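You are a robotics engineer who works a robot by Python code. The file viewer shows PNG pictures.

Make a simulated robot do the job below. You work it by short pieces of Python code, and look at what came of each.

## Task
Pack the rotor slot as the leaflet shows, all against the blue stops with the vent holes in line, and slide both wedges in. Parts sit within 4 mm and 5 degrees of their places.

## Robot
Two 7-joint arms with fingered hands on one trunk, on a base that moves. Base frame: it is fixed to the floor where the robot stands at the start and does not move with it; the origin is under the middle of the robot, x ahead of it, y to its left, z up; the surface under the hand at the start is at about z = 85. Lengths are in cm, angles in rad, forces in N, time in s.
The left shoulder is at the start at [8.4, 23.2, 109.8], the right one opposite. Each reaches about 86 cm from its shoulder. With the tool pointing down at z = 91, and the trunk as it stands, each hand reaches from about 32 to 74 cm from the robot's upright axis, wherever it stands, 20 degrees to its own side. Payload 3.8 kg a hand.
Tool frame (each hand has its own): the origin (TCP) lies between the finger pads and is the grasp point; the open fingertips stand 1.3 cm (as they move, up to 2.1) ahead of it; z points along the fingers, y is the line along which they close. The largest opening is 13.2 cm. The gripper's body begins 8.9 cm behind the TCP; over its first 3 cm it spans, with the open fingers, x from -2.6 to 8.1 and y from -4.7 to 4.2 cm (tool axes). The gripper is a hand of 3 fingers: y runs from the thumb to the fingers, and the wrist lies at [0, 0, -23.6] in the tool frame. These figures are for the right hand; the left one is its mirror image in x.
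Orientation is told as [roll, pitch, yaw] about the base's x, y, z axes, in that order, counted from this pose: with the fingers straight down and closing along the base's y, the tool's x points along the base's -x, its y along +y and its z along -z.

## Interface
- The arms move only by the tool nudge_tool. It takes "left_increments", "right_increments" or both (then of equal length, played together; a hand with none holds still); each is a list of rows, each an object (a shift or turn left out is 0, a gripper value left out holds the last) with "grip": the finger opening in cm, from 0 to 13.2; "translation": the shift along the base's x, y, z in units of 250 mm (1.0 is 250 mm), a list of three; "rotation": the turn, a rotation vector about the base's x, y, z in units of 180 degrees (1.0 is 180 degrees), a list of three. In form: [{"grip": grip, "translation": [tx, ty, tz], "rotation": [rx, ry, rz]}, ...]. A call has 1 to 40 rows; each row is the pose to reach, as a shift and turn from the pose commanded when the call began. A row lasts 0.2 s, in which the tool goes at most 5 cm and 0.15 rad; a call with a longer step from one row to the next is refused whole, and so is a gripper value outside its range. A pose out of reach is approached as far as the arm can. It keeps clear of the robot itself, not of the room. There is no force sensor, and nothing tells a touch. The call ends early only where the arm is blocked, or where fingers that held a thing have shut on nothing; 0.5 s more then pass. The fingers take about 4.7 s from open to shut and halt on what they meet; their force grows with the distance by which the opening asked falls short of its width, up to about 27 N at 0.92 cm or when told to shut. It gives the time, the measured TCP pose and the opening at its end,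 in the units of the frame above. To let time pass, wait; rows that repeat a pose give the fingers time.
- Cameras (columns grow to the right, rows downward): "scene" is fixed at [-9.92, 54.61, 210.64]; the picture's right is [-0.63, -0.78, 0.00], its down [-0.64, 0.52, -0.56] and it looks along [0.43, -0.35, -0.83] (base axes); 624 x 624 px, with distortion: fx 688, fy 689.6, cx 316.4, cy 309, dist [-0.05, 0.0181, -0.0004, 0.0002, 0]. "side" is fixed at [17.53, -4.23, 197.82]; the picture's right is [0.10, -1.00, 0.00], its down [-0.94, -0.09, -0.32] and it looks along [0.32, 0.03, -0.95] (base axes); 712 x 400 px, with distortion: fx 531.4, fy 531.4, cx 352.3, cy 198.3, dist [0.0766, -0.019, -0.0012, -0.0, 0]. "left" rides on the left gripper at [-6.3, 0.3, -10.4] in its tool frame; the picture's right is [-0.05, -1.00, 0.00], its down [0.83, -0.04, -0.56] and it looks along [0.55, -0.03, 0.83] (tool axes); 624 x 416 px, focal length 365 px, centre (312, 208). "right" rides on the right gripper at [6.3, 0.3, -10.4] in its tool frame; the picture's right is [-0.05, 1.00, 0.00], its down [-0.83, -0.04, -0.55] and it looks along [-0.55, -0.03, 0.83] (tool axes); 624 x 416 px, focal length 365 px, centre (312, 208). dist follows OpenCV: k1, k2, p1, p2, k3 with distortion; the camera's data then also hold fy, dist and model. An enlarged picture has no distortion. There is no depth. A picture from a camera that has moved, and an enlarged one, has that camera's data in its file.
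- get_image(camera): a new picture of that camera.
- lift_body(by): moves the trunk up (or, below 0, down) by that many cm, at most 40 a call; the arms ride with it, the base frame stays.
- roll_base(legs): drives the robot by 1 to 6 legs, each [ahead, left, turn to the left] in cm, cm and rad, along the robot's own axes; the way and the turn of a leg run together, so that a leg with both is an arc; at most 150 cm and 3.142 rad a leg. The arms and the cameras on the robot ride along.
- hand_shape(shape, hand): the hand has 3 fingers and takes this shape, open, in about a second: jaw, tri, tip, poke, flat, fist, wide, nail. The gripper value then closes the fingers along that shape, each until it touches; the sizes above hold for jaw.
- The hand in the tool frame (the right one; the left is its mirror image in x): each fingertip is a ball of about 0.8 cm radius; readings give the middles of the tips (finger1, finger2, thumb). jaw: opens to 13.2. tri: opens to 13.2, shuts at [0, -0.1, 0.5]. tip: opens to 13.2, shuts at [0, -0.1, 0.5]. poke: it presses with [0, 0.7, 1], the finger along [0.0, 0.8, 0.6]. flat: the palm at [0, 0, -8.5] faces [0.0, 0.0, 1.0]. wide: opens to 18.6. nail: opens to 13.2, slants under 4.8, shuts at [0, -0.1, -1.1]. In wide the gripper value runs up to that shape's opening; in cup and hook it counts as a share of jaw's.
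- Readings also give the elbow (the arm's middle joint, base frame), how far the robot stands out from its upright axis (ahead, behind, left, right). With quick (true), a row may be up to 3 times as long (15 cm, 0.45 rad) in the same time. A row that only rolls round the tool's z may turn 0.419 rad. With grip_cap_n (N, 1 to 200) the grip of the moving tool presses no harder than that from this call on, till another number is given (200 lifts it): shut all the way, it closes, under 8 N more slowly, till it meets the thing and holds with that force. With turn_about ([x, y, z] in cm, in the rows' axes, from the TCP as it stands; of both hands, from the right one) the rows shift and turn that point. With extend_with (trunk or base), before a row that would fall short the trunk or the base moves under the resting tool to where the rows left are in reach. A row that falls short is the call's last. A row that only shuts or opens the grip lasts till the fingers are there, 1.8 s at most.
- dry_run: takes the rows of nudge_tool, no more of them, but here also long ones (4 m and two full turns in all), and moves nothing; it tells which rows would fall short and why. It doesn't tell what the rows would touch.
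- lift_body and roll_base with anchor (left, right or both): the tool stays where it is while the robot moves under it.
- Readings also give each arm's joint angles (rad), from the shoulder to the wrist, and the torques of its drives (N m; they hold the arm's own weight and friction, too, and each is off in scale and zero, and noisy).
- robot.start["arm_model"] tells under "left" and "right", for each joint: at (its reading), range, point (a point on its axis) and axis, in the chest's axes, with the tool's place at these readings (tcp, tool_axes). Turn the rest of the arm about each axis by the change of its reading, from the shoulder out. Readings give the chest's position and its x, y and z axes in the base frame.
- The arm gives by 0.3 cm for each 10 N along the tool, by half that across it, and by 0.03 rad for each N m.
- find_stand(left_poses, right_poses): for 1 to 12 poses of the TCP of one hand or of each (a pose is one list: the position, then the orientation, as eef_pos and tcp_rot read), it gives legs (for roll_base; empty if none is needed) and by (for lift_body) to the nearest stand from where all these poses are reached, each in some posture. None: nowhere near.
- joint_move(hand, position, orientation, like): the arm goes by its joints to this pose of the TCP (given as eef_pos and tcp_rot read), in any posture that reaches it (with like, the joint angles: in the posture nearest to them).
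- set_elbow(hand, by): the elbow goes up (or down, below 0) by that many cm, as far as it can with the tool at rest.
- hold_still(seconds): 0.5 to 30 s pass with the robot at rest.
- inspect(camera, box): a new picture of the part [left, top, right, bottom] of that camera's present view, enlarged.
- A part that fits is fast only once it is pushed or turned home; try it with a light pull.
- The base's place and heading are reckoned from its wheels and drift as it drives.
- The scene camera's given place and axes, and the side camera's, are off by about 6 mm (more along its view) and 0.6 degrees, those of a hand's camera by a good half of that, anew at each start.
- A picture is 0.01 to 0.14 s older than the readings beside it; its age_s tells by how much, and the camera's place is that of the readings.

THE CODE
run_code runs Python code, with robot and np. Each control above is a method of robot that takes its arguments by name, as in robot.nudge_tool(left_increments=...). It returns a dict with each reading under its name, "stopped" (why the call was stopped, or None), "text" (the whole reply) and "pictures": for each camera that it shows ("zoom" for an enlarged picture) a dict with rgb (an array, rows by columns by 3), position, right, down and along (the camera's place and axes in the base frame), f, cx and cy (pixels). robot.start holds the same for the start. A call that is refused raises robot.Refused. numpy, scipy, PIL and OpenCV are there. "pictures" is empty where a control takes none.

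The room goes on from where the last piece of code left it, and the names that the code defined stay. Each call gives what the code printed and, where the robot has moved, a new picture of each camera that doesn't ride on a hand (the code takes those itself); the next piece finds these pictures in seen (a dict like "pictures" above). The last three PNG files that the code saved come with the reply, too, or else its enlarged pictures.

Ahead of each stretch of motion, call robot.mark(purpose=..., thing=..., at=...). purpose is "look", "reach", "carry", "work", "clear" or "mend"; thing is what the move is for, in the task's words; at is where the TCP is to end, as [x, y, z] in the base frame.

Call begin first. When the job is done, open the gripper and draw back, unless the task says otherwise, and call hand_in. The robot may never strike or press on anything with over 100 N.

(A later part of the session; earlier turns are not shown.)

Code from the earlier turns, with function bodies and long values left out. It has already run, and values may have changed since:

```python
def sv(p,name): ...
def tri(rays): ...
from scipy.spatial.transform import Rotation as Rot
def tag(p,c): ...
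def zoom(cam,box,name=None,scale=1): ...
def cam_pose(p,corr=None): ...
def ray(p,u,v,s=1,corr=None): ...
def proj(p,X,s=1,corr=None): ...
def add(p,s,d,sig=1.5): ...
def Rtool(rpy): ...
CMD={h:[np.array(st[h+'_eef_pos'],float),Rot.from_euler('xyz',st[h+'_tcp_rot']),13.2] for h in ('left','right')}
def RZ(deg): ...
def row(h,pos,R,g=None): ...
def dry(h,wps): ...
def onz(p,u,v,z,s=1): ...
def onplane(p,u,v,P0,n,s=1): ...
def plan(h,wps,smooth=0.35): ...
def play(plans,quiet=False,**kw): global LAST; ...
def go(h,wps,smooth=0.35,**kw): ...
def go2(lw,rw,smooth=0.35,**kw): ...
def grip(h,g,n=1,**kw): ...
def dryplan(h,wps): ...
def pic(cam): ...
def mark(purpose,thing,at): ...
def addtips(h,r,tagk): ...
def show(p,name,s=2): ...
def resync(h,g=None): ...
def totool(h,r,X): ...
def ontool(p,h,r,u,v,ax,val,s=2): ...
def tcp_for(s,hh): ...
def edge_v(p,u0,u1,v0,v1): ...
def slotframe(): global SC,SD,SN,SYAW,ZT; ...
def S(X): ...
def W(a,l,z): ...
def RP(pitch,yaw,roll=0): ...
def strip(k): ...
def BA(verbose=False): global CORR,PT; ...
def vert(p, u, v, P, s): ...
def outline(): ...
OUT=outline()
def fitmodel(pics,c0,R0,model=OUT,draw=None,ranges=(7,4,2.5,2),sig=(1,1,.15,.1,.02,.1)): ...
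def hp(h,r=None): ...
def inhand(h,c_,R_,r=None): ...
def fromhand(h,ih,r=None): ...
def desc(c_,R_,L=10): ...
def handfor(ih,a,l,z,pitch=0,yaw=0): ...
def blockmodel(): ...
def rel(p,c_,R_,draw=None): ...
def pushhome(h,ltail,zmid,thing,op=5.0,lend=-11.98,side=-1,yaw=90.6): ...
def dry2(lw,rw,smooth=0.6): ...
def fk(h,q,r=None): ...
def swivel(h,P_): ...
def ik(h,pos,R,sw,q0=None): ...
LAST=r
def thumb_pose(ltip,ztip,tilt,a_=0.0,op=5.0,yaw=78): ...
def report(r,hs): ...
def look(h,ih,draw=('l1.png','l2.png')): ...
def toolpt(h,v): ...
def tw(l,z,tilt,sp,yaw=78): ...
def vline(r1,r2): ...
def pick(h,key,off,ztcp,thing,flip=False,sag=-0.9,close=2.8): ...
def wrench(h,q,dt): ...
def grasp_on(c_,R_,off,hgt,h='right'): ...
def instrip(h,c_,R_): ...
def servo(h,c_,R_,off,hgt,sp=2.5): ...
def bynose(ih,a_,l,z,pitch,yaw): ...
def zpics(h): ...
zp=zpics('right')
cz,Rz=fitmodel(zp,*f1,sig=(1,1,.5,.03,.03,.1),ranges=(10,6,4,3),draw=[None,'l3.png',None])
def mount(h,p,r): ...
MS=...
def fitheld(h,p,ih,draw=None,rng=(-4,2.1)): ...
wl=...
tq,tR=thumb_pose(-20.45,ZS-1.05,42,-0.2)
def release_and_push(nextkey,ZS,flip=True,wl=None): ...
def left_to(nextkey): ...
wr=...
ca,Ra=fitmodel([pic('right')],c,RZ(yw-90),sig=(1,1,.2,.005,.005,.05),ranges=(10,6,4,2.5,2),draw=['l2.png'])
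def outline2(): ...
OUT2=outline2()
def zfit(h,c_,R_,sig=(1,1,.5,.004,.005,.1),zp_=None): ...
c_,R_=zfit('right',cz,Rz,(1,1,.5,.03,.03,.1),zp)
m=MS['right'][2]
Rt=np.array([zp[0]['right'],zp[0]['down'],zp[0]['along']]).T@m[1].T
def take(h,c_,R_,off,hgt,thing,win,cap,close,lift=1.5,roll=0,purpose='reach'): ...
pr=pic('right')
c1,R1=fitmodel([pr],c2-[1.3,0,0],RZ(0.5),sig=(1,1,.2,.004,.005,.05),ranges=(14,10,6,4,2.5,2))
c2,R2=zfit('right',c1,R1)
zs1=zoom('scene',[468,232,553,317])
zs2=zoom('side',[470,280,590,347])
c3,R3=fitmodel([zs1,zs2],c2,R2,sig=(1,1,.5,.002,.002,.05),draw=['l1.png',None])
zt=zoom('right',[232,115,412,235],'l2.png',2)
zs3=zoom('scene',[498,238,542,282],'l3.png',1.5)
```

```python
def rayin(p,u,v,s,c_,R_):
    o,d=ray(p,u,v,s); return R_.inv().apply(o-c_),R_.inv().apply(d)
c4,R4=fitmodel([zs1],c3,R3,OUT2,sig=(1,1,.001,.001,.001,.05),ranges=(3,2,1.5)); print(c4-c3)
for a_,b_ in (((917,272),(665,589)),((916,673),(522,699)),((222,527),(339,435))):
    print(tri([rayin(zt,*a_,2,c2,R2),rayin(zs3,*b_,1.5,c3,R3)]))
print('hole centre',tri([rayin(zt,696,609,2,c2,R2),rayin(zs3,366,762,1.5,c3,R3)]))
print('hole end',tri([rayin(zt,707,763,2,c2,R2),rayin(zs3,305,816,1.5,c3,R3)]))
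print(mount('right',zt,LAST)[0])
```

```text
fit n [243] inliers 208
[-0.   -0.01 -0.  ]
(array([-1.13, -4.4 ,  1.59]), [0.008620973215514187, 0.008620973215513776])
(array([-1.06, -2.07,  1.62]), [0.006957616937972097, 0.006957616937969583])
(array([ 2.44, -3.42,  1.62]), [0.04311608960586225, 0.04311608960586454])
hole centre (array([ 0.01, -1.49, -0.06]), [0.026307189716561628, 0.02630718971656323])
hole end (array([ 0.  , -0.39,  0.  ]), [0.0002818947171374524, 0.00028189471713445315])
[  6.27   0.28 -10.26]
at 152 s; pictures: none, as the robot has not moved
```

```python
M0={}
for h,sx in (('right',1),('left',-1)):
    M0[h]=(np.array([6.28*sx,0.33,-10.42]),Rot.from_matrix([m[1] for m in MS[h][:3]]+[mount(h,pic(h),LAST)[1]]).mean().as_matrix())
def toolfrom(p):
    m=M0[p['cam']]; Rt=Rot.from_matrix(np.array([p['right'],p['down'],p['along']]).T@m[1].T).as_matrix()
    return np.array(p['position'])-Rt@m[0],Rot.from_matrix(Rt@np.diag([-1.,1,-1]))
def hp(h,r=None):
    if r is not None: return np.array(r[h+'_eef_pos'],float),Rot.from_euler('xyz',r[h+'_tcp_rot'])
    return toolfrom(pic(h))
def gauge(h,c_,R_,zp_=None):
    zp_=zp_ or zpics(h); c_,R_=zfit(h,c_,R_,(1,1,.5,.03,.03,.1),zp_); p,R=toolfrom(zp_[0])
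    t=R_.inv().apply(p-c_); a_=(R_.inv()*R*RZ(-90 if h=='right' else 90)).as_rotvec(degrees=True); print('GAUGE tcp',t,'pitch,roll,yaw',a_)
    return c_,R_,t,a_
gauge('right',cz,Rz,zp)
def take(h,c_,R_,off,hgt,thing,tol,cap,close,lift=1.5,roll=0,purpose='reach'):
    gq,_=grasp_on(c_,R_,off,hgt,h); _,gR=grasp_on(c_,R_*Rot.from_rotvec([0,np.radians(roll),0]),off,hgt,h); mark(purpose,thing,gq)
    r=go(h,[(gq+[0,0,1.4],gR,4.85,5),(gq,None,None,3.5)],smooth=0.3)
    for k in range(4):
        c_,R_=fitmodel([pic(h)],c_,R_,sig=(1,1,.5,.004,.005,.1)); c_,R_,t,a_=gauge(h,c_,R_)
        if abs(t[2]-hgt)<tol and abs(t[1]+off)<0.25 and abs(t[0])<0.3: break
        assert k<3
        r=go(h,[(CMD[h][0]+R_.apply(np.array([0,-off,hgt])-t)*0.8,None,None,2)],smooth=0.1,quiet=True)
    r0=r; r=grip(h,close,2,grip_cap_n=cap)
    c_,R_=fitmodel([pic(h)],c_,R_,sig=(1,1,.5,.02,.02,.1)); c_,R_,t,a_=gauge(h,c_,R_)
    zoom(h,[208,115,416,254],'l3.png',1.2)
    F=wrench(h,r[h+'_joint angles'],np.array(r[h+'_joint torques'])-r0[h+'_joint torques']); print('F',F)
    ih=inhand(h,c_,R_); globals()['IH0']=ih
    assert 3.45<r[h+'_gripper_width']<3.9 and F[2]<4 and t[2]<hgt+tol+0.03
    mark('carry',thing,W(0,-12,92))
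    r=go(h,[(CMD[h][0]+[0,0,lift],None,None,3)],smooth=0.45)
    assert r[h+'_gripper_width']>3.4
    c_,R_=fitheld(h,pic(h),ih,'l1.png'); c_,R_,t,a_=gauge(h,c_,R_); ih=inhand(h,c_,R_)
    return ih
IH=take('right',c2,R2,2.8,0.17,'yellow strip',0.055,200,2.8,roll=0.8,purpose='mend')
```

```text
fit n [51, 65, 124] inliers 236
GAUGE tcp [-0.01 -2.93  0.15] pitch,roll,yaw [1.1  0.71 0.05]
right t 153.4 pos [33.61, -41.43, 87.07] err [-0.03 -0.1   0.02] rot [ 0.92  0.   92.88] rerr [-0.09  0.14 -0.4 ] w 4.8 tips [[1.21, 3.18, 0.49], [-1.22, 3.18, 0.52], [-0.03, -3.3, 0.42]] 
   q [1.492, 2.194, -1.307, 2.138, 1.855, -1.215, -2.883] tq [3.45, 6.78, 4.8, -1.95, 0.0, -0.03, -0.08]
   elbows [20.74, 58.97, 117.0] [6.4, -47.26, 120.88]
fit n [112] inliers 116
fit n [51, 87, 126] inliers 268
GAUGE tcp [ 0.02 -2.78  0.09] pitch,roll,yaw [-0.01  1.02 -0.29]
fit n [112] inliers 115
fit n [51, 86, 126] inliers 267
GAUGE tcp [ 0.02 -2.77  0.1 ] pitch,roll,yaw [-0.02  1.01 -0.28]
fit n [112] inliers 115
fit n [50, 86, 124] inliers 264
GAUGE tcp [ 0.01 -2.77  0.21] pitch,roll,yaw [-0.02  0.99 -0.29]
right t 155.7 pos [33.65, -41.26, 87.12] err [ 0.03  0.11 -0.06] rot [ 0.92  0.   92.88] rerr [-0.09  0.14 -0.4 ] w 3.5 tips [[1.17, 2.47, 0.43], [-1.13, 2.5, 0.51], [-0.07, -2.59, 0.38]] 
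   q [1.492, 2.194, -1.304, 2.138, 1.857, -1.218, -2.885] tq [3.62, 7.07, 4.9, -1.82, 0.02, -0.07, -0.04]
   elbows [20.74, 58.97, 117.0] [6.4, -46.83, 120.61]
fit n [105] inliers 111
fit n [51, 64, 125] inliers 237
GAUGE tcp [-0.03 -2.78  0.15] pitch,roll,yaw [ 0.15  1.48 -1.04]
F [-0.63 -0.17  1.67  0.04 -0.04  0.06]
right t 157.1 pos [33.64, -41.37, 88.77] err [0.02 0.   0.09] rot [ 0.92  0.   92.99] rerr [-0.09  0.14 -0.29] w 3.5 tips [[1.17, 2.47, 0.43], [-1.13, 2.5, 0.51], [-0.07, -2.59, 0.38]] 
   q [1.508, 2.21, -1.271, 2.131, 1.885, -1.262, -2.896] tq [3.9, 7.21, 5.23, -2.29, 0.1, -0.18, -0.03]
   elbows [20.74, 58.97, 117.0] [6.08, -46.94, 120.99]
fit n [105] inliers 111
fit n [52, 65, 125] inliers 241
GAUGE tcp [-0.04 -2.8   0.16] pitch,roll,yaw [ 0.56  1.35 -1.01]
at 157 s; pictures: scene, side, l3.png, l1.png
```

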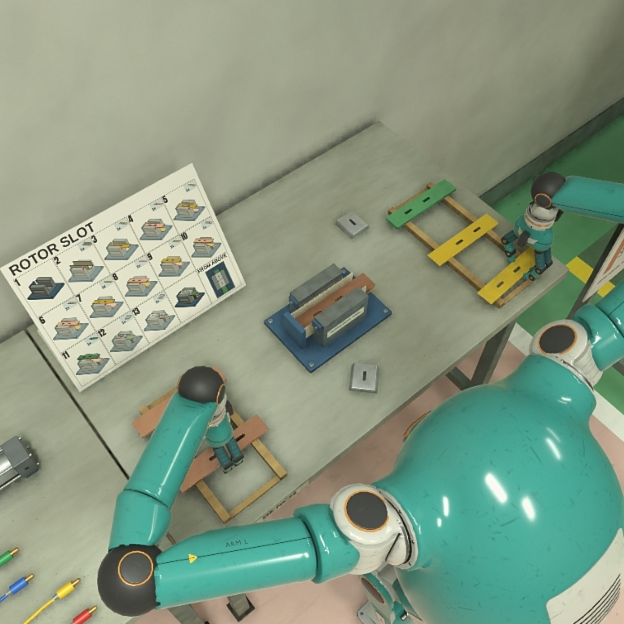

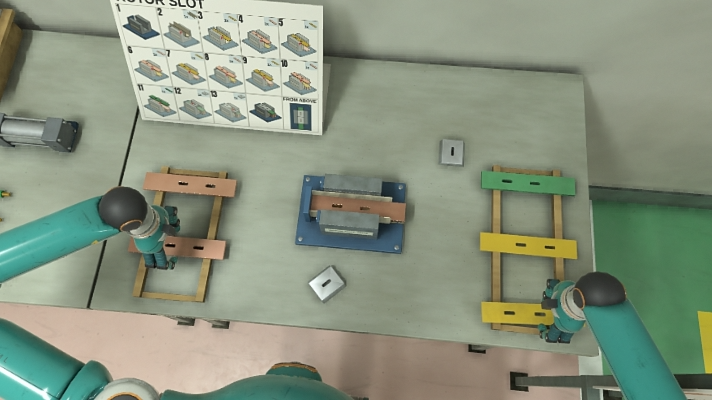

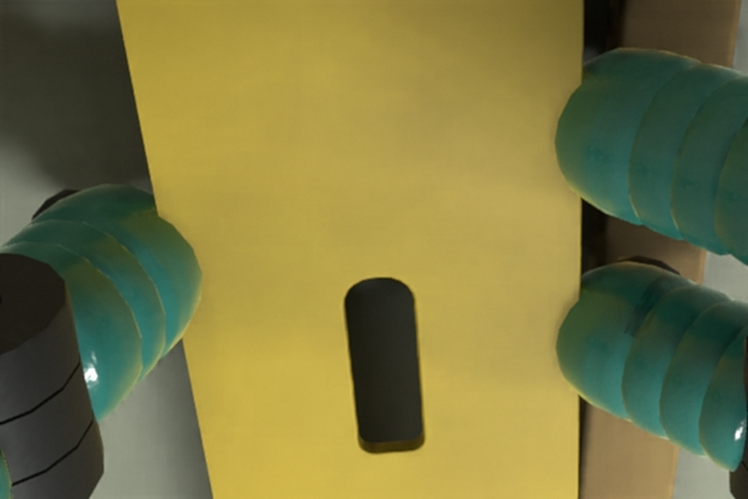

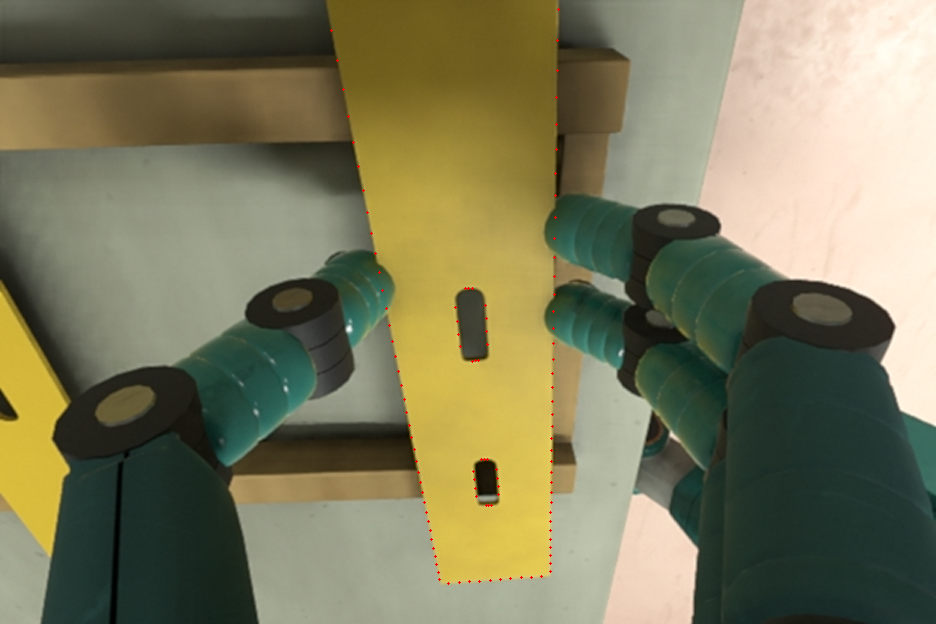

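```python
hq,hR=handfor(IH,-0.08,-10.45,93.6,-0.3); p0=CMD['right'][0]
w=[(p0+[1.5,0.8,1.5],None,None,6),(W(-0.3,-26,96.3),hR,None,12),(hq+[0,-1.0,2.4],None,None,10),(hq,None,None,4)]
dryplan('right',w)
mark('carry','yellow strip',hq-[0,0,2.8])
r=go('right',w,smooth=0.7)
ps,f1,f2=look('right',IH,('l1.png',None))
```

```text
23 every row is in reach
right t 162.3 pos [51.5, -13.38, 93.73] err [ 0.02  0.04 -0.05] rot [ 0.   -0.74 89.78] rerr [ 0.47 -0.01  0.05] w 3.5 tips [[1.17, 2.47, 0.43], [-1.13, 2.5, 0.51], [-0.07, -2.59, 0.38]] 
   q [1.864, 1.187, -1.08, 1.77, 1.71, -1.721, -2.108] tq [13.61, 4.56, 6.37, -0.52, -0.06, -0.01, 0.01]
   elbows [20.74, 58.97, 117.0] [33.85, -37.21, 112.45]
fit n [102] inliers 102
nose [-0.16 -0.54 93.54] mid [ -0.13 -10.54  93.52] tail [ -0.09 -20.54  93.5 ] pitch,roll,yaw [ 0.13 -1.34  0.19]
fit n [71] inliers 70
block seen at [-0.03 -0.08 94.55] [ 0.04  0.06 -0.07]
REL nose [-0.14 -0.45 93.59] mid [ -0.12 -10.45  93.56] tail [ -0.09 -20.45  93.53] pitch,roll,yaw [ 0.17 -1.28  0.12]
at 162 s; pictures: scene, side, l1.png
```

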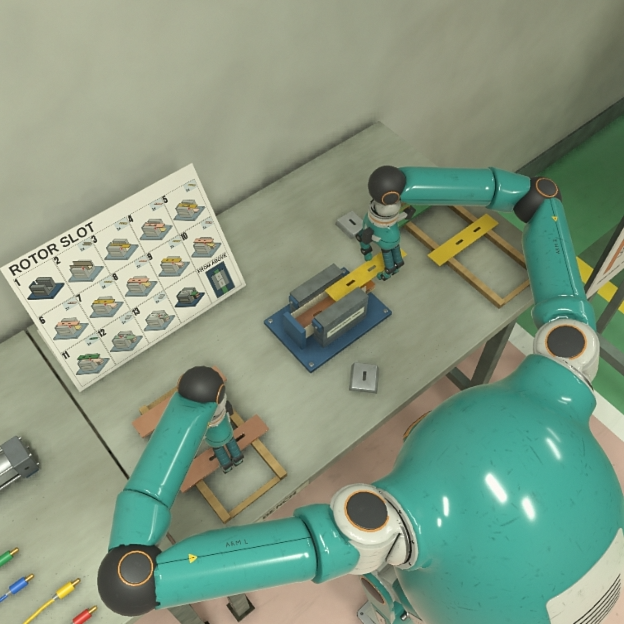

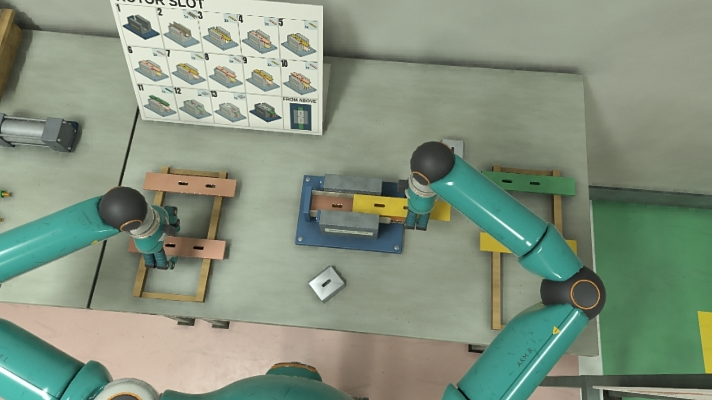

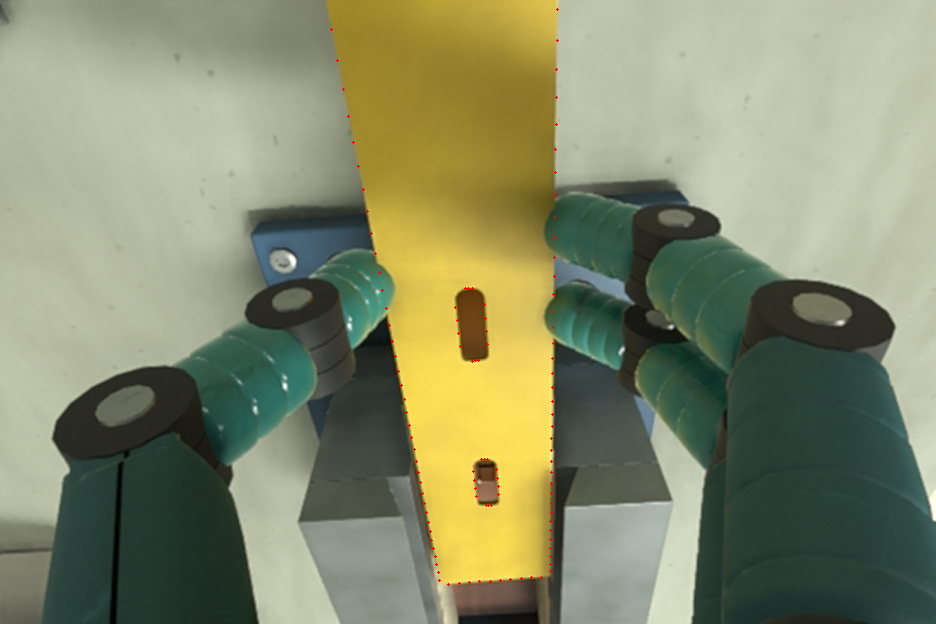

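```python
def setdown_right(f2,ih,ztop,da):
    p0=CMD['right'][0]; dz=f2[0][2]-ztop-0.04
    r=go('right',[(p0+[da,0,-0.5],None,None,2),(p0+[da,0,-min(1.4,dz-0.1)],None,None,2.5),(p0+[da-0.02,0,-dz],None,None,3.5)],smooth=0.35)
    cc,Rc=fitheld('right',pic('right'),ih,'l1.png',rng=(-1,3)); desc(cc,Rc)
    return abs(S(cc+Rc.apply([0,10,0]))[2]-ztop)<0.35 and abs(cc[2]-ztop)<0.25 and r['right_gripper_width']>3.4,cc
ok,cc=setdown_right(f2,IH,90.8,0.09)
if ok:
    r=pushhome('right',S(cc)[1]-10,90.72,'yellow strip',yaw=86,lend=-11.78)
    print(S(toolpt('right',[0,-3.39,0.4])))
    zoom('right',[170,140,410,300],'l2.png',1.2); zoom('side',[295,165,415,232],'l3.png',1.5)
```

```text
right t 164.0 pos [51.54, -13.39, 91.03] err [-0.01  0.03 -0.03] rot [ 0.   -0.74 89.78] rerr [ 0.47 -0.01  0.05] w 3.5 tips [[1.17, 2.47, 0.43], [-1.13, 2.5, 0.51], [-0.07, -2.59, 0.38]] 
   q [1.812, 1.182, -1.094, 1.785, 1.669, -1.676, -2.108] tq [13.94, 4.68, 6.06, -0.34, 0.04, -0.03, 0.02]
   elbows [20.74, 58.97, 117.0] [33.73, -37.45, 111.08]
fit n [103] inliers 109
nose [ 0.08 -0.5  90.67] mid [  0.09 -10.5   90.65] tail [  0.1  -20.5   90.64] pitch,roll,yaw [ 0.07 -1.92  0.07]
right t 169.1 pos [48.11, -12.14, 90.92] err [-0.08 -0.14 -0.1 ] rot [-0.06  0.   85.71] rerr [-0.   -0.06 -0.29] w 4.9 tips [[1.21, 3.31, 0.59], [-1.22, 3.29, 0.52], [-0.01, -3.39, 0.36]] 
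   q [1.826, 1.204, -1.103, 1.925, 1.689, -1.667, -1.915] tq [14.28, 2.88, 6.22, -0.2, 0.26, 0.45, -0.09]
   elbows [20.9, 58.77, 116.62] [33.45, -37.7, 111.55]
[ -3.48 -11.92  90.92]
[ -0.1  -12.22  90.52]
at 169 s; pictures: scene, side, l1.png, l2.png, l3.png
```

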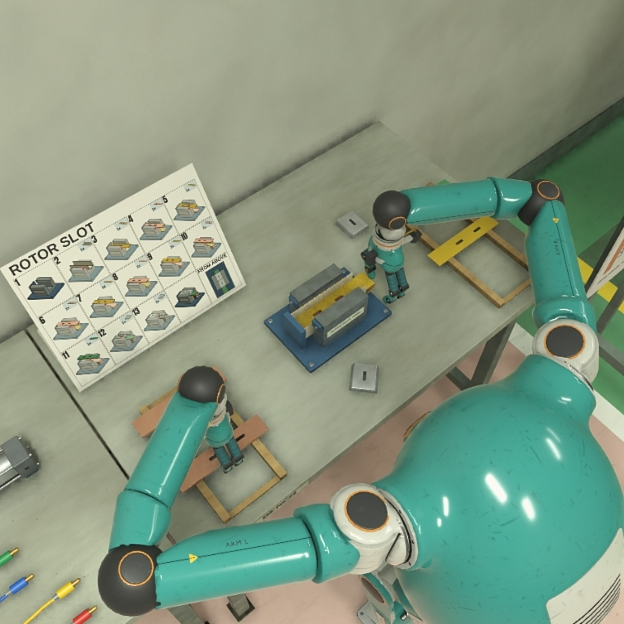

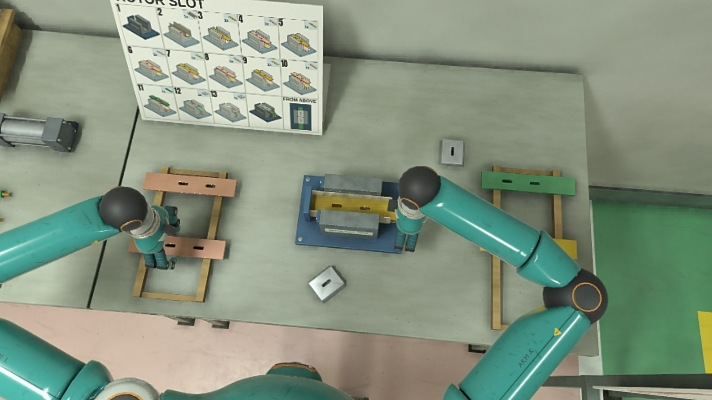

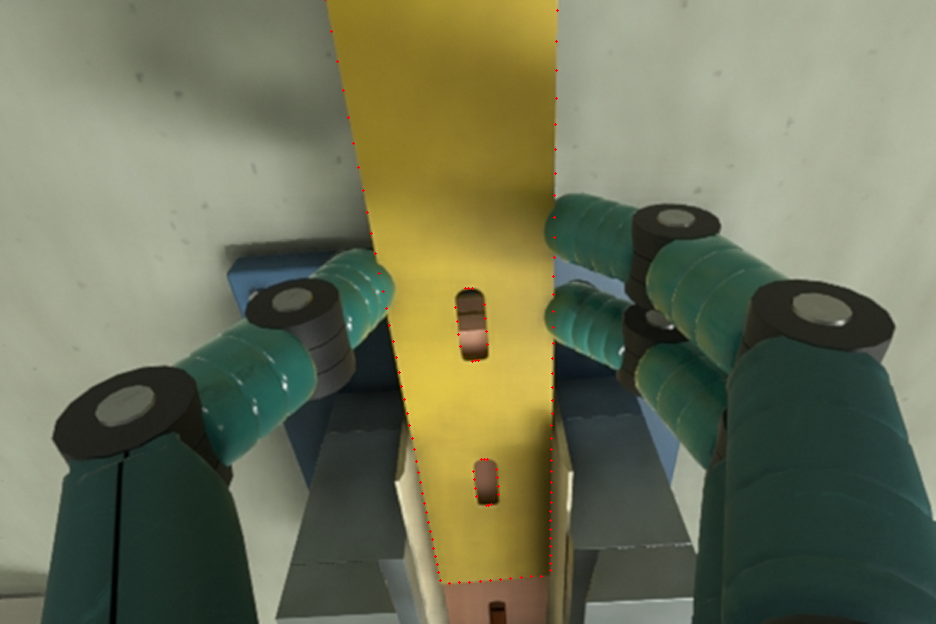

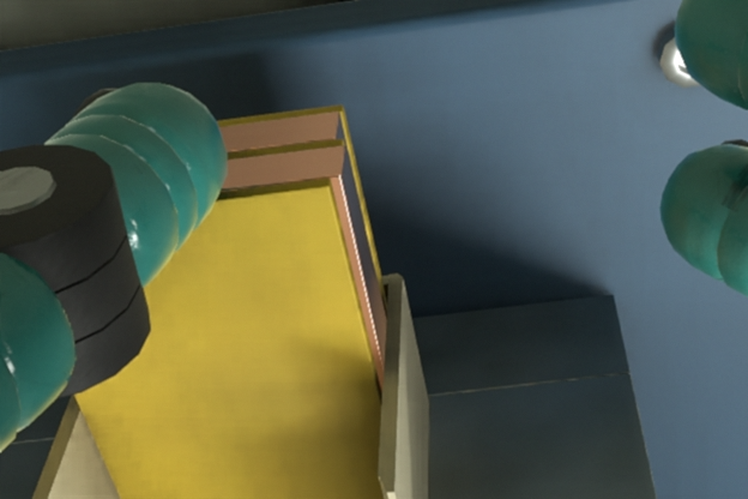

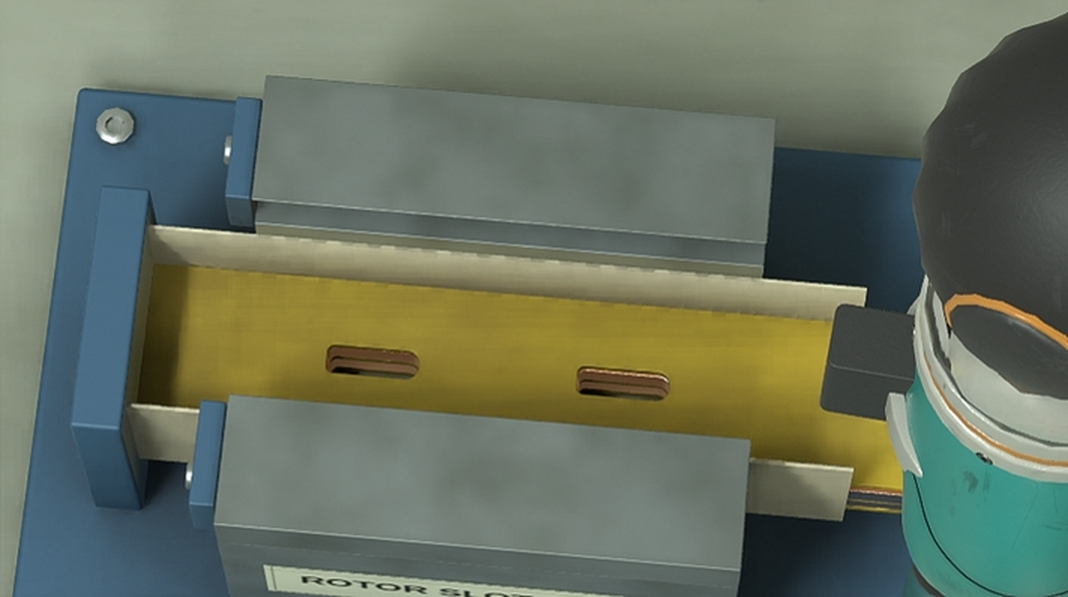

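```python
def rows_of(h,qs):
    out=[];prev=np.zeros(3)
    for q in qs:
        r=row(h,*q); v=np.array(r['rotation']); n=np.linalg.norm(v)
        if n>0.5 and v@prev<0: v=-v/n*(2-n)
        r['rotation']=[float(x) for x in v]; prev=v; out.append(r)
    return out
def play(plans,quiet=False,**kw):
    global LAST
    n=max(len(v) for v in plans.values())
    for h in plans: plans[h]=plans[h]+[plans[h][-1]]*(n-len(plans[h]))
    for i0 in range(0,n,40):
        r=robot.nudge_tool(**{h+'_increments':rows_of(h,v[i0:i0+40]) for h,v in plans.items()},**kw); LAST=r
        for h,v in plans.items(): CMD[h]=list(v[min(i0+40,n)-1])
        if r['stopped']: break
    if r['stopped']:
        print('STOPPED',r['stopped']); report({**r,'stopped':None},plans)
        for h in plans: resync(h)
        raise RuntimeError('stopped')
    if not quiet: report(r,plans)
    return r
def dry2(lw,rw,smooth=0.6):
    pl={h:plan(h,w_,smooth) for h,w_ in (('left',lw),('right',rw)) if w_}; n=max(map(len,pl.values()))
    ii=[int(i) for i in np.linspace(0,n-1,min(n,40))]
    r=robot.dry_run(**{h+'_increments':rows_of(h,[v[min(i,len(v)-1)] for i in ii]) for h,v in pl.items()}); t=r['text'].split('\n'); print(n,[x for x in t if 'fingertips' not in x]); return 'every row is in reach' in r['text']
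c,d,yw=strip('c2')
ca,Ra=fitmodel([pic('left')],c,RZ(yw+90),sig=(1,1,.2,.005,.005,.05),ranges=(10,6,4,2.5,2)); print(ca,ca-c,Ra.as_euler('xyz',degrees=True))
assert np.linalg.norm(ca-c)<0.6
IH=take('left',ca,Ra,0.15,0.05,'copper bar',0.14,200,2.6)
def copper_path(IH,ZS):
    global hq,hR,tq,tR
    hq,hR=handfor(IH,-0.1,-10.45,95.65,-0.1); print(S(hq),hR.as_euler('xyz',degrees=True)); p0=CMD['left'][0]
    wl=[(p0+[0.3*np.sign(47-p0[0]),-0.3,1.5],84,None,5),(W(-4,26,95.5),-55,None,11),(hq+[-0.5,12,1.4],hR,None,11),(hq+[0,1.0,1.0],None,None,11),(hq,None,None,5)]
    tq,tR=thumb_pose(-20.6,ZS-1.05,42,-0.2)
    wr=[(CMD['right'][0]+[0,-3,0],None,None,6),(tq+[0,-0.9,0],tR,None,4)]
    return wl,wr
wl,wr=copper_path(IH,90.8); dry2(wl,wr,0.7)
```

```text
fit n [99] inliers 93
[39.93 35.83 87.21] [-0.05  0.25 -0.28] [  -0.23   -0.29 -179.2 ]
left t 170.8 pos [39.76, 35.86, 87.23] err [-0.17 -0.12 -0.03] rot [ 0.29 -0.46 90.7 ] rerr [ 0.22  0.   -0.1 ] w 4.92 tips [[-1.25, 3.3, 0.51], [1.21, 3.23, 0.59], [0.02, -3.37, 0.44]] 
   q [1.887, 1.688, -1.415, 2.255, -1.417, 1.393, 0.995] tq [6.68, 4.69, 4.33, -1.79, 0.14, 0.09, -0.07]
   elbows [21.1, 58.75, 116.05] [33.45, -37.7, 111.55]
fit n [100] inliers 91
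fit n [51, 81, 93] inliers 212
GAUGE tcp [ 0.14 -0.31 -0.08] pitch,roll,yaw [-0.38 -0.15 -0.13]
left t 172.1 pos [39.81, 35.85, 87.2] err [-0.12 -0.13 -0.06] rot [ 0.46 -0.4  90.58] rerr [ 0.16  0.17 -0.22] w 3.45 tips [[-1.28, 2.42, 0.51], [1.26, 2.47, 0.49], [0.07, -2.61, 0.39]] 
   q [1.887, 1.686, -1.417, 2.253, -1.415, 1.393, 0.995] tq [6.72, 5.08, 4.66, -0.89, 0.13, 0.16, 0.02]
   elbows [21.5, 58.66, 115.89] [33.45, -37.7, 111.55]
fit n [94] inliers 88
fit n [49, 61, 93] inliers 201
GAUGE tcp [ 0.09 -0.29 -0.11] pitch,roll,yaw [-0.36 -0.17 -0.14]
F [ 2.31  0.75 -0.87 -0.24  0.51 -0.07]
Traceback (most recent call last):
  File "code82", line 30, in <module>
    IH=take('left',ca,Ra,0.15,0.05,'copper bar',0.14,200,2.6)
  File "code79", line 29, in take
    assert 3.45<r[h+'_gripper_width']<3.9 and F[2]<4 and t[2]<hgt+tol+0.03
           ^^^^^^^^^^^^^^^^^^^^^^^^^^^^^^^^^^^^^^^^^^^^^^^^^^^^^^^^^^^^^^^
AssertionError
at 172 s; pictures: scene, side, l3.png
```

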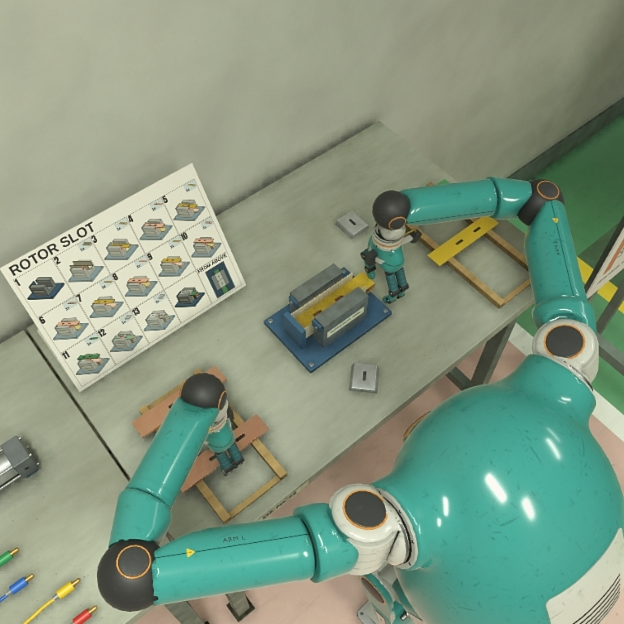

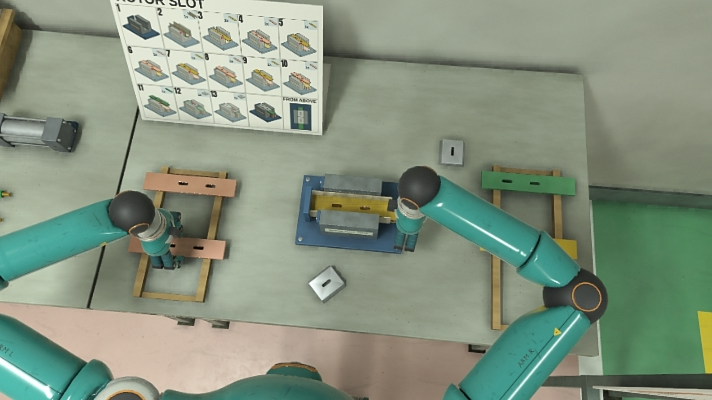

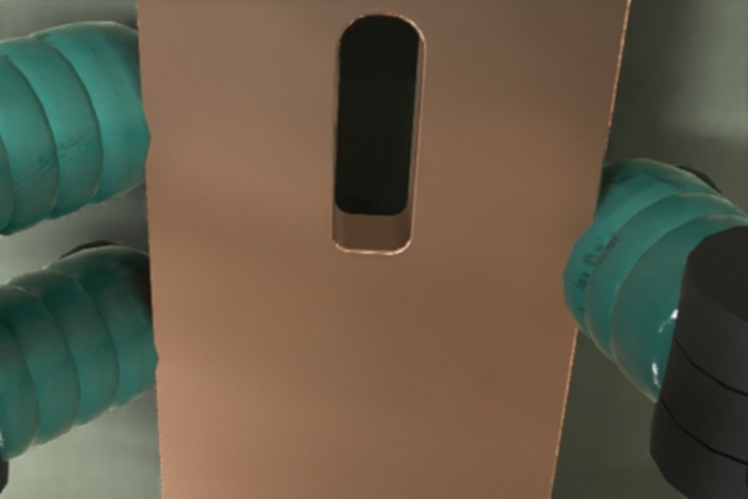

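```python
def trial(h,ih,thing,lift=1.5):
    mark('carry',thing,W(0,-12,92))
    r=go(h,[(CMD[h][0]+[0,0,lift],None,None,3)],smooth=0.45)
    assert r[h+'_gripper_width']>3.35
    c_,R_=fitheld(h,pic(h),ih,'l1.png'); c_,R_,t,a_=gauge(h,c_,R_); return inhand(h,c_,R_),t,a_
IH,t,a_=trial('left',IH0,'copper bar')
def copper_path(IH,ZS):
    global hq,hR,tq,tR
    hq,hR=handfor(IH,-0.1,-10.3,95.65,-0.1); print(S(hq),hR.as_euler('xyz',degrees=True)); p0=CMD['left'][0]
    wl=[(p0+[0.3*np.sign(47-p0[0]),-0.3,1.5],84,None,5),(W(-4,26,95.5),-55,None,11),(hq+[-0.5,24,1.4],hR,None,11),(hq+[0,1.0,1.0],None,None,11),(hq,None,None,5)]
    tq,tR=thumb_pose(-20.6,ZS-1.05,42,-0.2)
    wr=[(CMD['right'][0]+[0,-3,0],None,None,6),(tq+[0,-0.9,0],tR,None,4)]
    return wl,wr
wl,wr=copper_path(IH,90.8)
if dry2(wl,wr,0.7) and abs(a_[0])<2 and t[2]<0.25:
    mark('carry','copper bar',hq-[0,0,4])
    r=go2(wl,wr,smooth=0.7)
    ps,f1,f2=look('left',IH,('l2.png',None))
```

```text
left t 173.4 pos [39.84, 36.06, 88.88] err [-0.09  0.08  0.12] rot [ 0.29 -0.46 90.64] rerr [ 0.22  0.   -0.16] w 3.42 tips [[-1.28, 2.42, 0.51], [1.26, 2.47, 0.49], [0.07, -2.61, 0.39]] 
   q [1.911, 1.696, -1.391, 2.25, -1.381, 1.429, 0.988] tq [7.96, 5.84, 5.85, -1.55, 0.06, 0.09, 0.1]
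   elbows [21.17, 58.68, 116.38] [33.45, -37.7, 111.55]
fit n [94] inliers 92
fit n [49, 61, 92] inliers 189
GAUGE tcp [ 0.08 -0.3  -0.08] pitch,roll,yaw [ 0.08 -0.47 -0.11]
[ -0.02 -10.6   95.57] [  0.    -0.02 -89.38]
41 ['every row is in reach']
left t 182.5 pos [51.52, -10.8, 95.55] err [-0.03 -0.02 -0.02] rot [  0.17   0.06 -89.21] rerr [ 0.08 -0.17  0.17] w 3.44 tips [[-1.28, 2.42, 0.51], [1.26, 2.47, 0.49], [0.07, -2.61, 0.39]] 
   q [2.293, 0.112, -1.279, 0.763, -1.428, 1.688, -1.974] tq [14.58, 10.89, 4.96, -0.38, 0.08, -0.01, 0.1]
right t 182.5 pos [48.25, -21.34, 90.58] err [0.07 0.1  0.02] rot [ 11.57 -40.91  73.45] rerr [ 0.23  0.2  -0.14] w 4.96 tips [[1.21, 3.31, 0.59], [-1.22, 3.29, 0.52], [-0.02, -3.43, 0.41]] 
   q [1.309, 1.651, -0.906, 1.728, 2.389, -1.197, -2.669] tq [9.38, 10.08, 6.18, -0.72, 0.53, 0.09, -0.06]
   elbows [37.09, 15.05, 115.3] [20.44, -47.36, 111.38]
fit n [96] inliers 92
nose [-0.24 -0.44 95.69] mid [ -0.21 -10.44  95.7 ] tail [ -0.18 -20.44  95.71] pitch,roll,yaw [-0.07  0.38  0.18]
fit n [110] inliers 104
block seen at [-0.14  0.06 94.5 ] [-0.01  0.18 -0.08]
REL nose [-0.1  -0.5  95.79] mid [ -0.09 -10.5   95.8 ] tail [ -0.07 -20.5   95.81] pitch,roll,yaw [-0.07  0.56  0.1 ]
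at 182 s; pictures: scene, side, l1.png, l2.png
```

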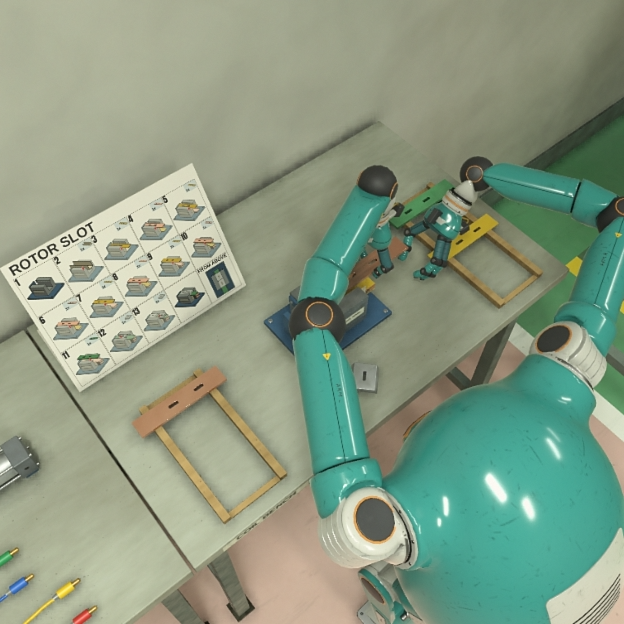

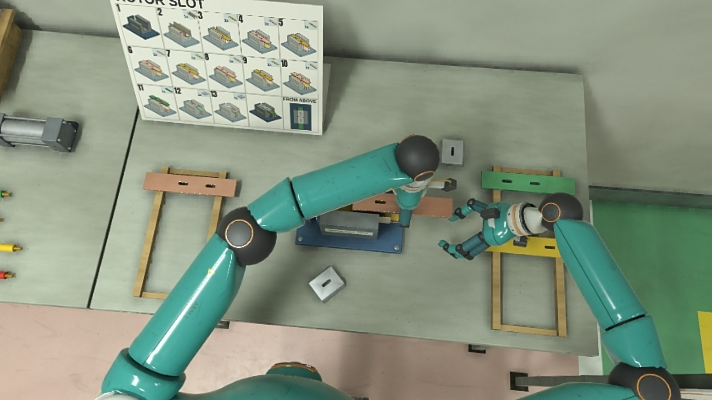

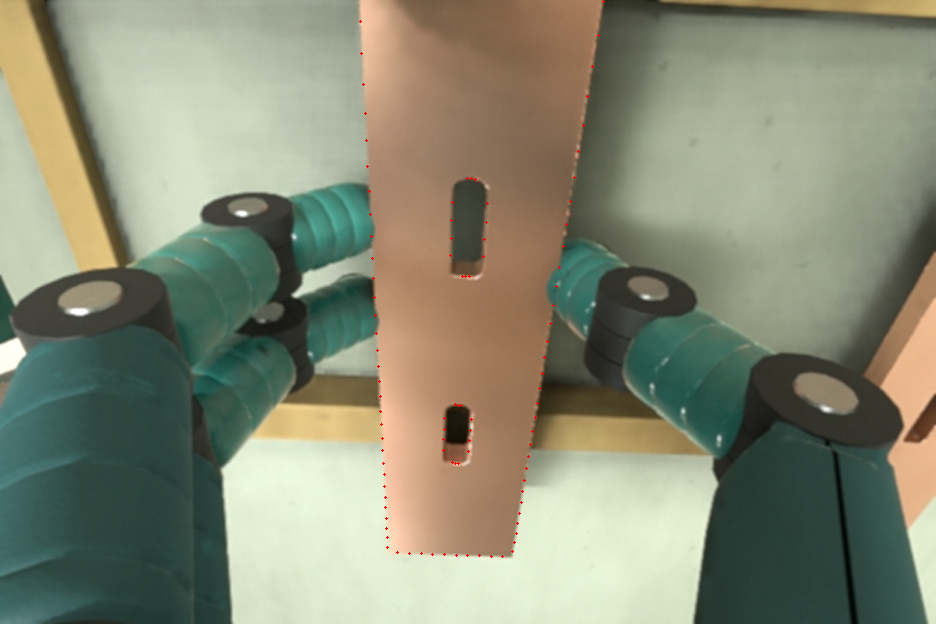

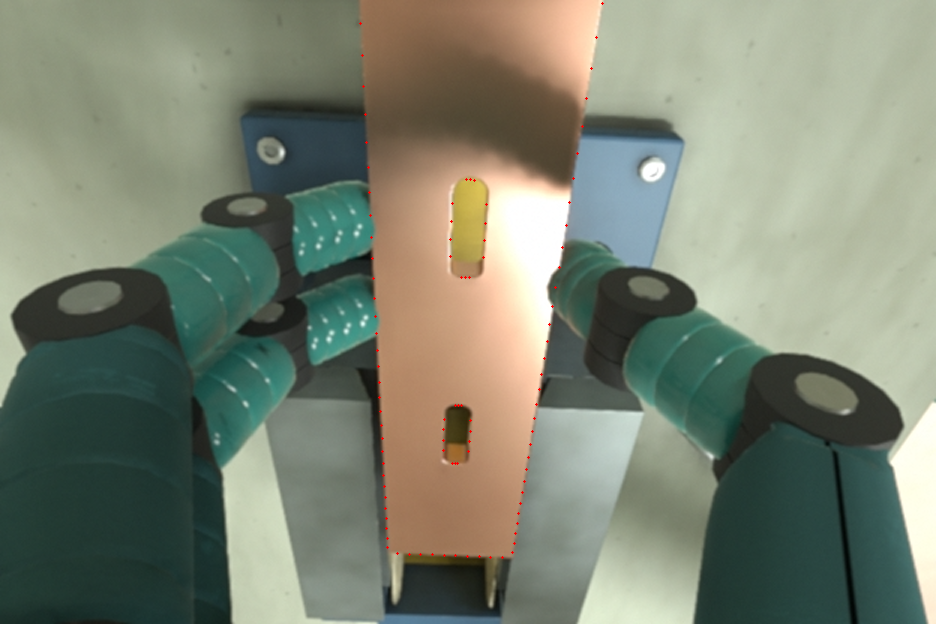

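```python
def setdown_left(f2,ih,ztop,da,dl):
    p0=CMD['left'][0]; dz=f2[0][2]-ztop-0.12
    r=go2([(p0+[da,dl,-1.8],None,None,4),(p0+[da,dl,-min(3.3,dz-0.1)],None,None,2.5),(p0+[da-0.02,dl,-dz],None,None,3.5)],[(tq,None,None,0.8)],smooth=0.4)
    cc,Rc=fitheld('left',pic('left'),ih,'l3.png',rng=(-1.5,3)); desc(cc,Rc)
    return abs(S(cc+Rc.apply([0,10,0]))[2]-ztop)<0.35 and abs(cc[2]-ztop)<0.3 and r['left_gripper_width']>3.35
if setdown_left(f2,IH,91.52,0.02,0.05):
    release_and_push('c4',90.75,wl=left_to('c4'))
```

```text
left t 184.6 pos [51.59, -10.84, 91.32] err [ 0.04 -0.11 -0.1 ] rot [  0.17   0.17 -89.27] rerr [ 0.2  -0.17  0.11] w 3.4 tips [[-1.28, 2.42, 0.51], [1.26, 2.47, 0.49], [0.07, -2.61, 0.39]] 
   q [2.222, 0.117, -1.311, 0.826, -1.459, 1.625, -1.944] tq [14.64, 7.73, 5.2, -0.75, 0.37, -0.04, 0.02]
right t 184.6 pos [48.25, -20.45, 90.58] err [0.07 0.09 0.02] rot [ 11.57 -41.02  73.51] rerr [ 0.34  0.17 -0.08] w 4.96 tips [[1.21, 3.31, 0.59], [-1.22, 3.29, 0.52], [-0.02, -3.43, 0.41]] 
   q [1.314, 1.641, -0.902, 1.744, 2.377, -1.185, -2.642] tq [9.62, 9.83, 6.35, -0.52, 0.55, 0.07, -0.05]
   elbows [37.75, 15.59, 113.26] [20.83, -47.21, 110.9]
fit n [78] inliers 79
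nose [-0.16 -0.31 91.4 ] mid [ -0.19 -10.31  91.41] tail [ -0.23 -20.31  91.42] pitch,roll,yaw [-0.05  0.39 -0.19]
28 ['every row is in reach']
left t 192.0 pos [53.75, 36.1, 90.22] err [-0.07 -0.04  0.02] rot [ 0.    0.17 88.24] rerr [-0.17  0.   -0.26] w 5.0 tips [[-1.18, 3.29, 0.57], [1.24, 3.28, 0.61], [0.01, -3.36, 0.39]] 
   q [2.005, 1.391, -1.471, 1.679, -1.356, 1.485, 0.689] tq [9.6, 6.27, 5.21, -1.06, -0.04, -0.08, 0.05]
right t 192.0 pos [48.06, -11.76, 91.91] err [-0.   -0.18  0.11] rot [  3.32 -14.55  77.18] rerr [-0.08 -0.04 -0.4 ] w 4.99 tips [[1.21, 3.31, 0.59], [-1.22, 3.29, 0.52], [0.04, -3.4, 0.41]] 
   q [1.742, 1.349, -1.045, 1.943, 1.838, -1.44, -1.911] tq [12.47, 3.53, 6.25, 0.02, 0.56, 0.65, -0.15]
   elbows [29.55, 53.42, 115.54] [29.8, -41.52, 111.53]
[ -0.22 -12.18  91.33]
at 192 s; pictures: scene, side, l3.png, l1.png, l2.png
```

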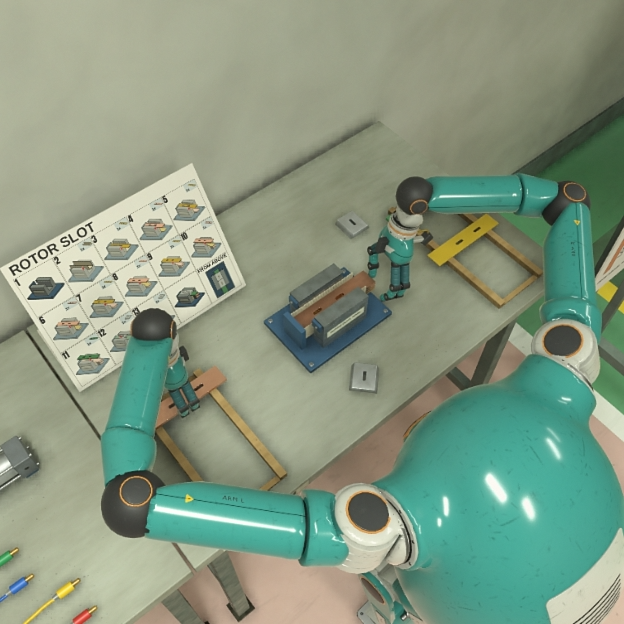

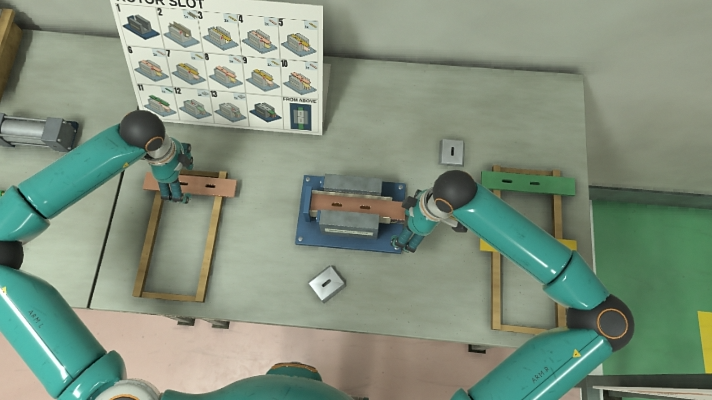

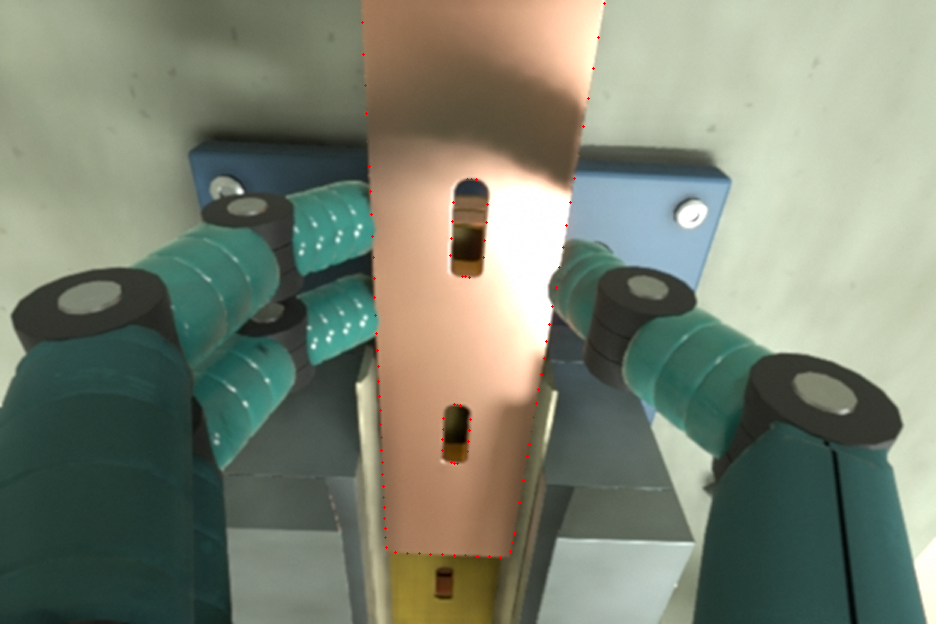

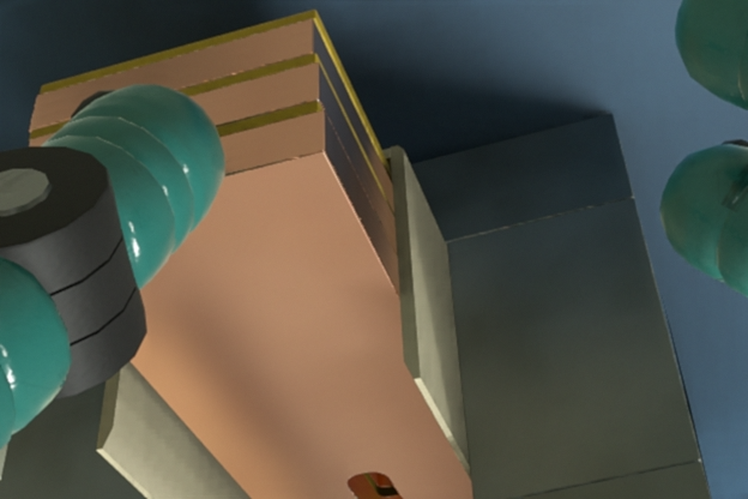

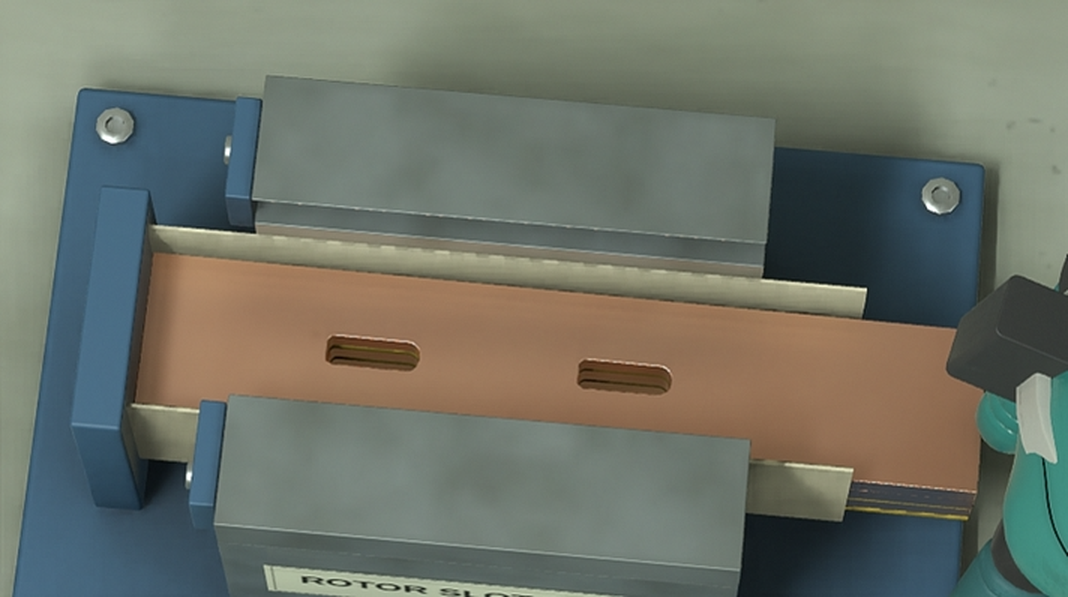

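```python
import inspect as _i
show(pic('scene'),'l1.png',1.5); show(pic('side'),'l2.png',1.6)
```

```text
at 192 s; pictures: l1.png, l2.png
```

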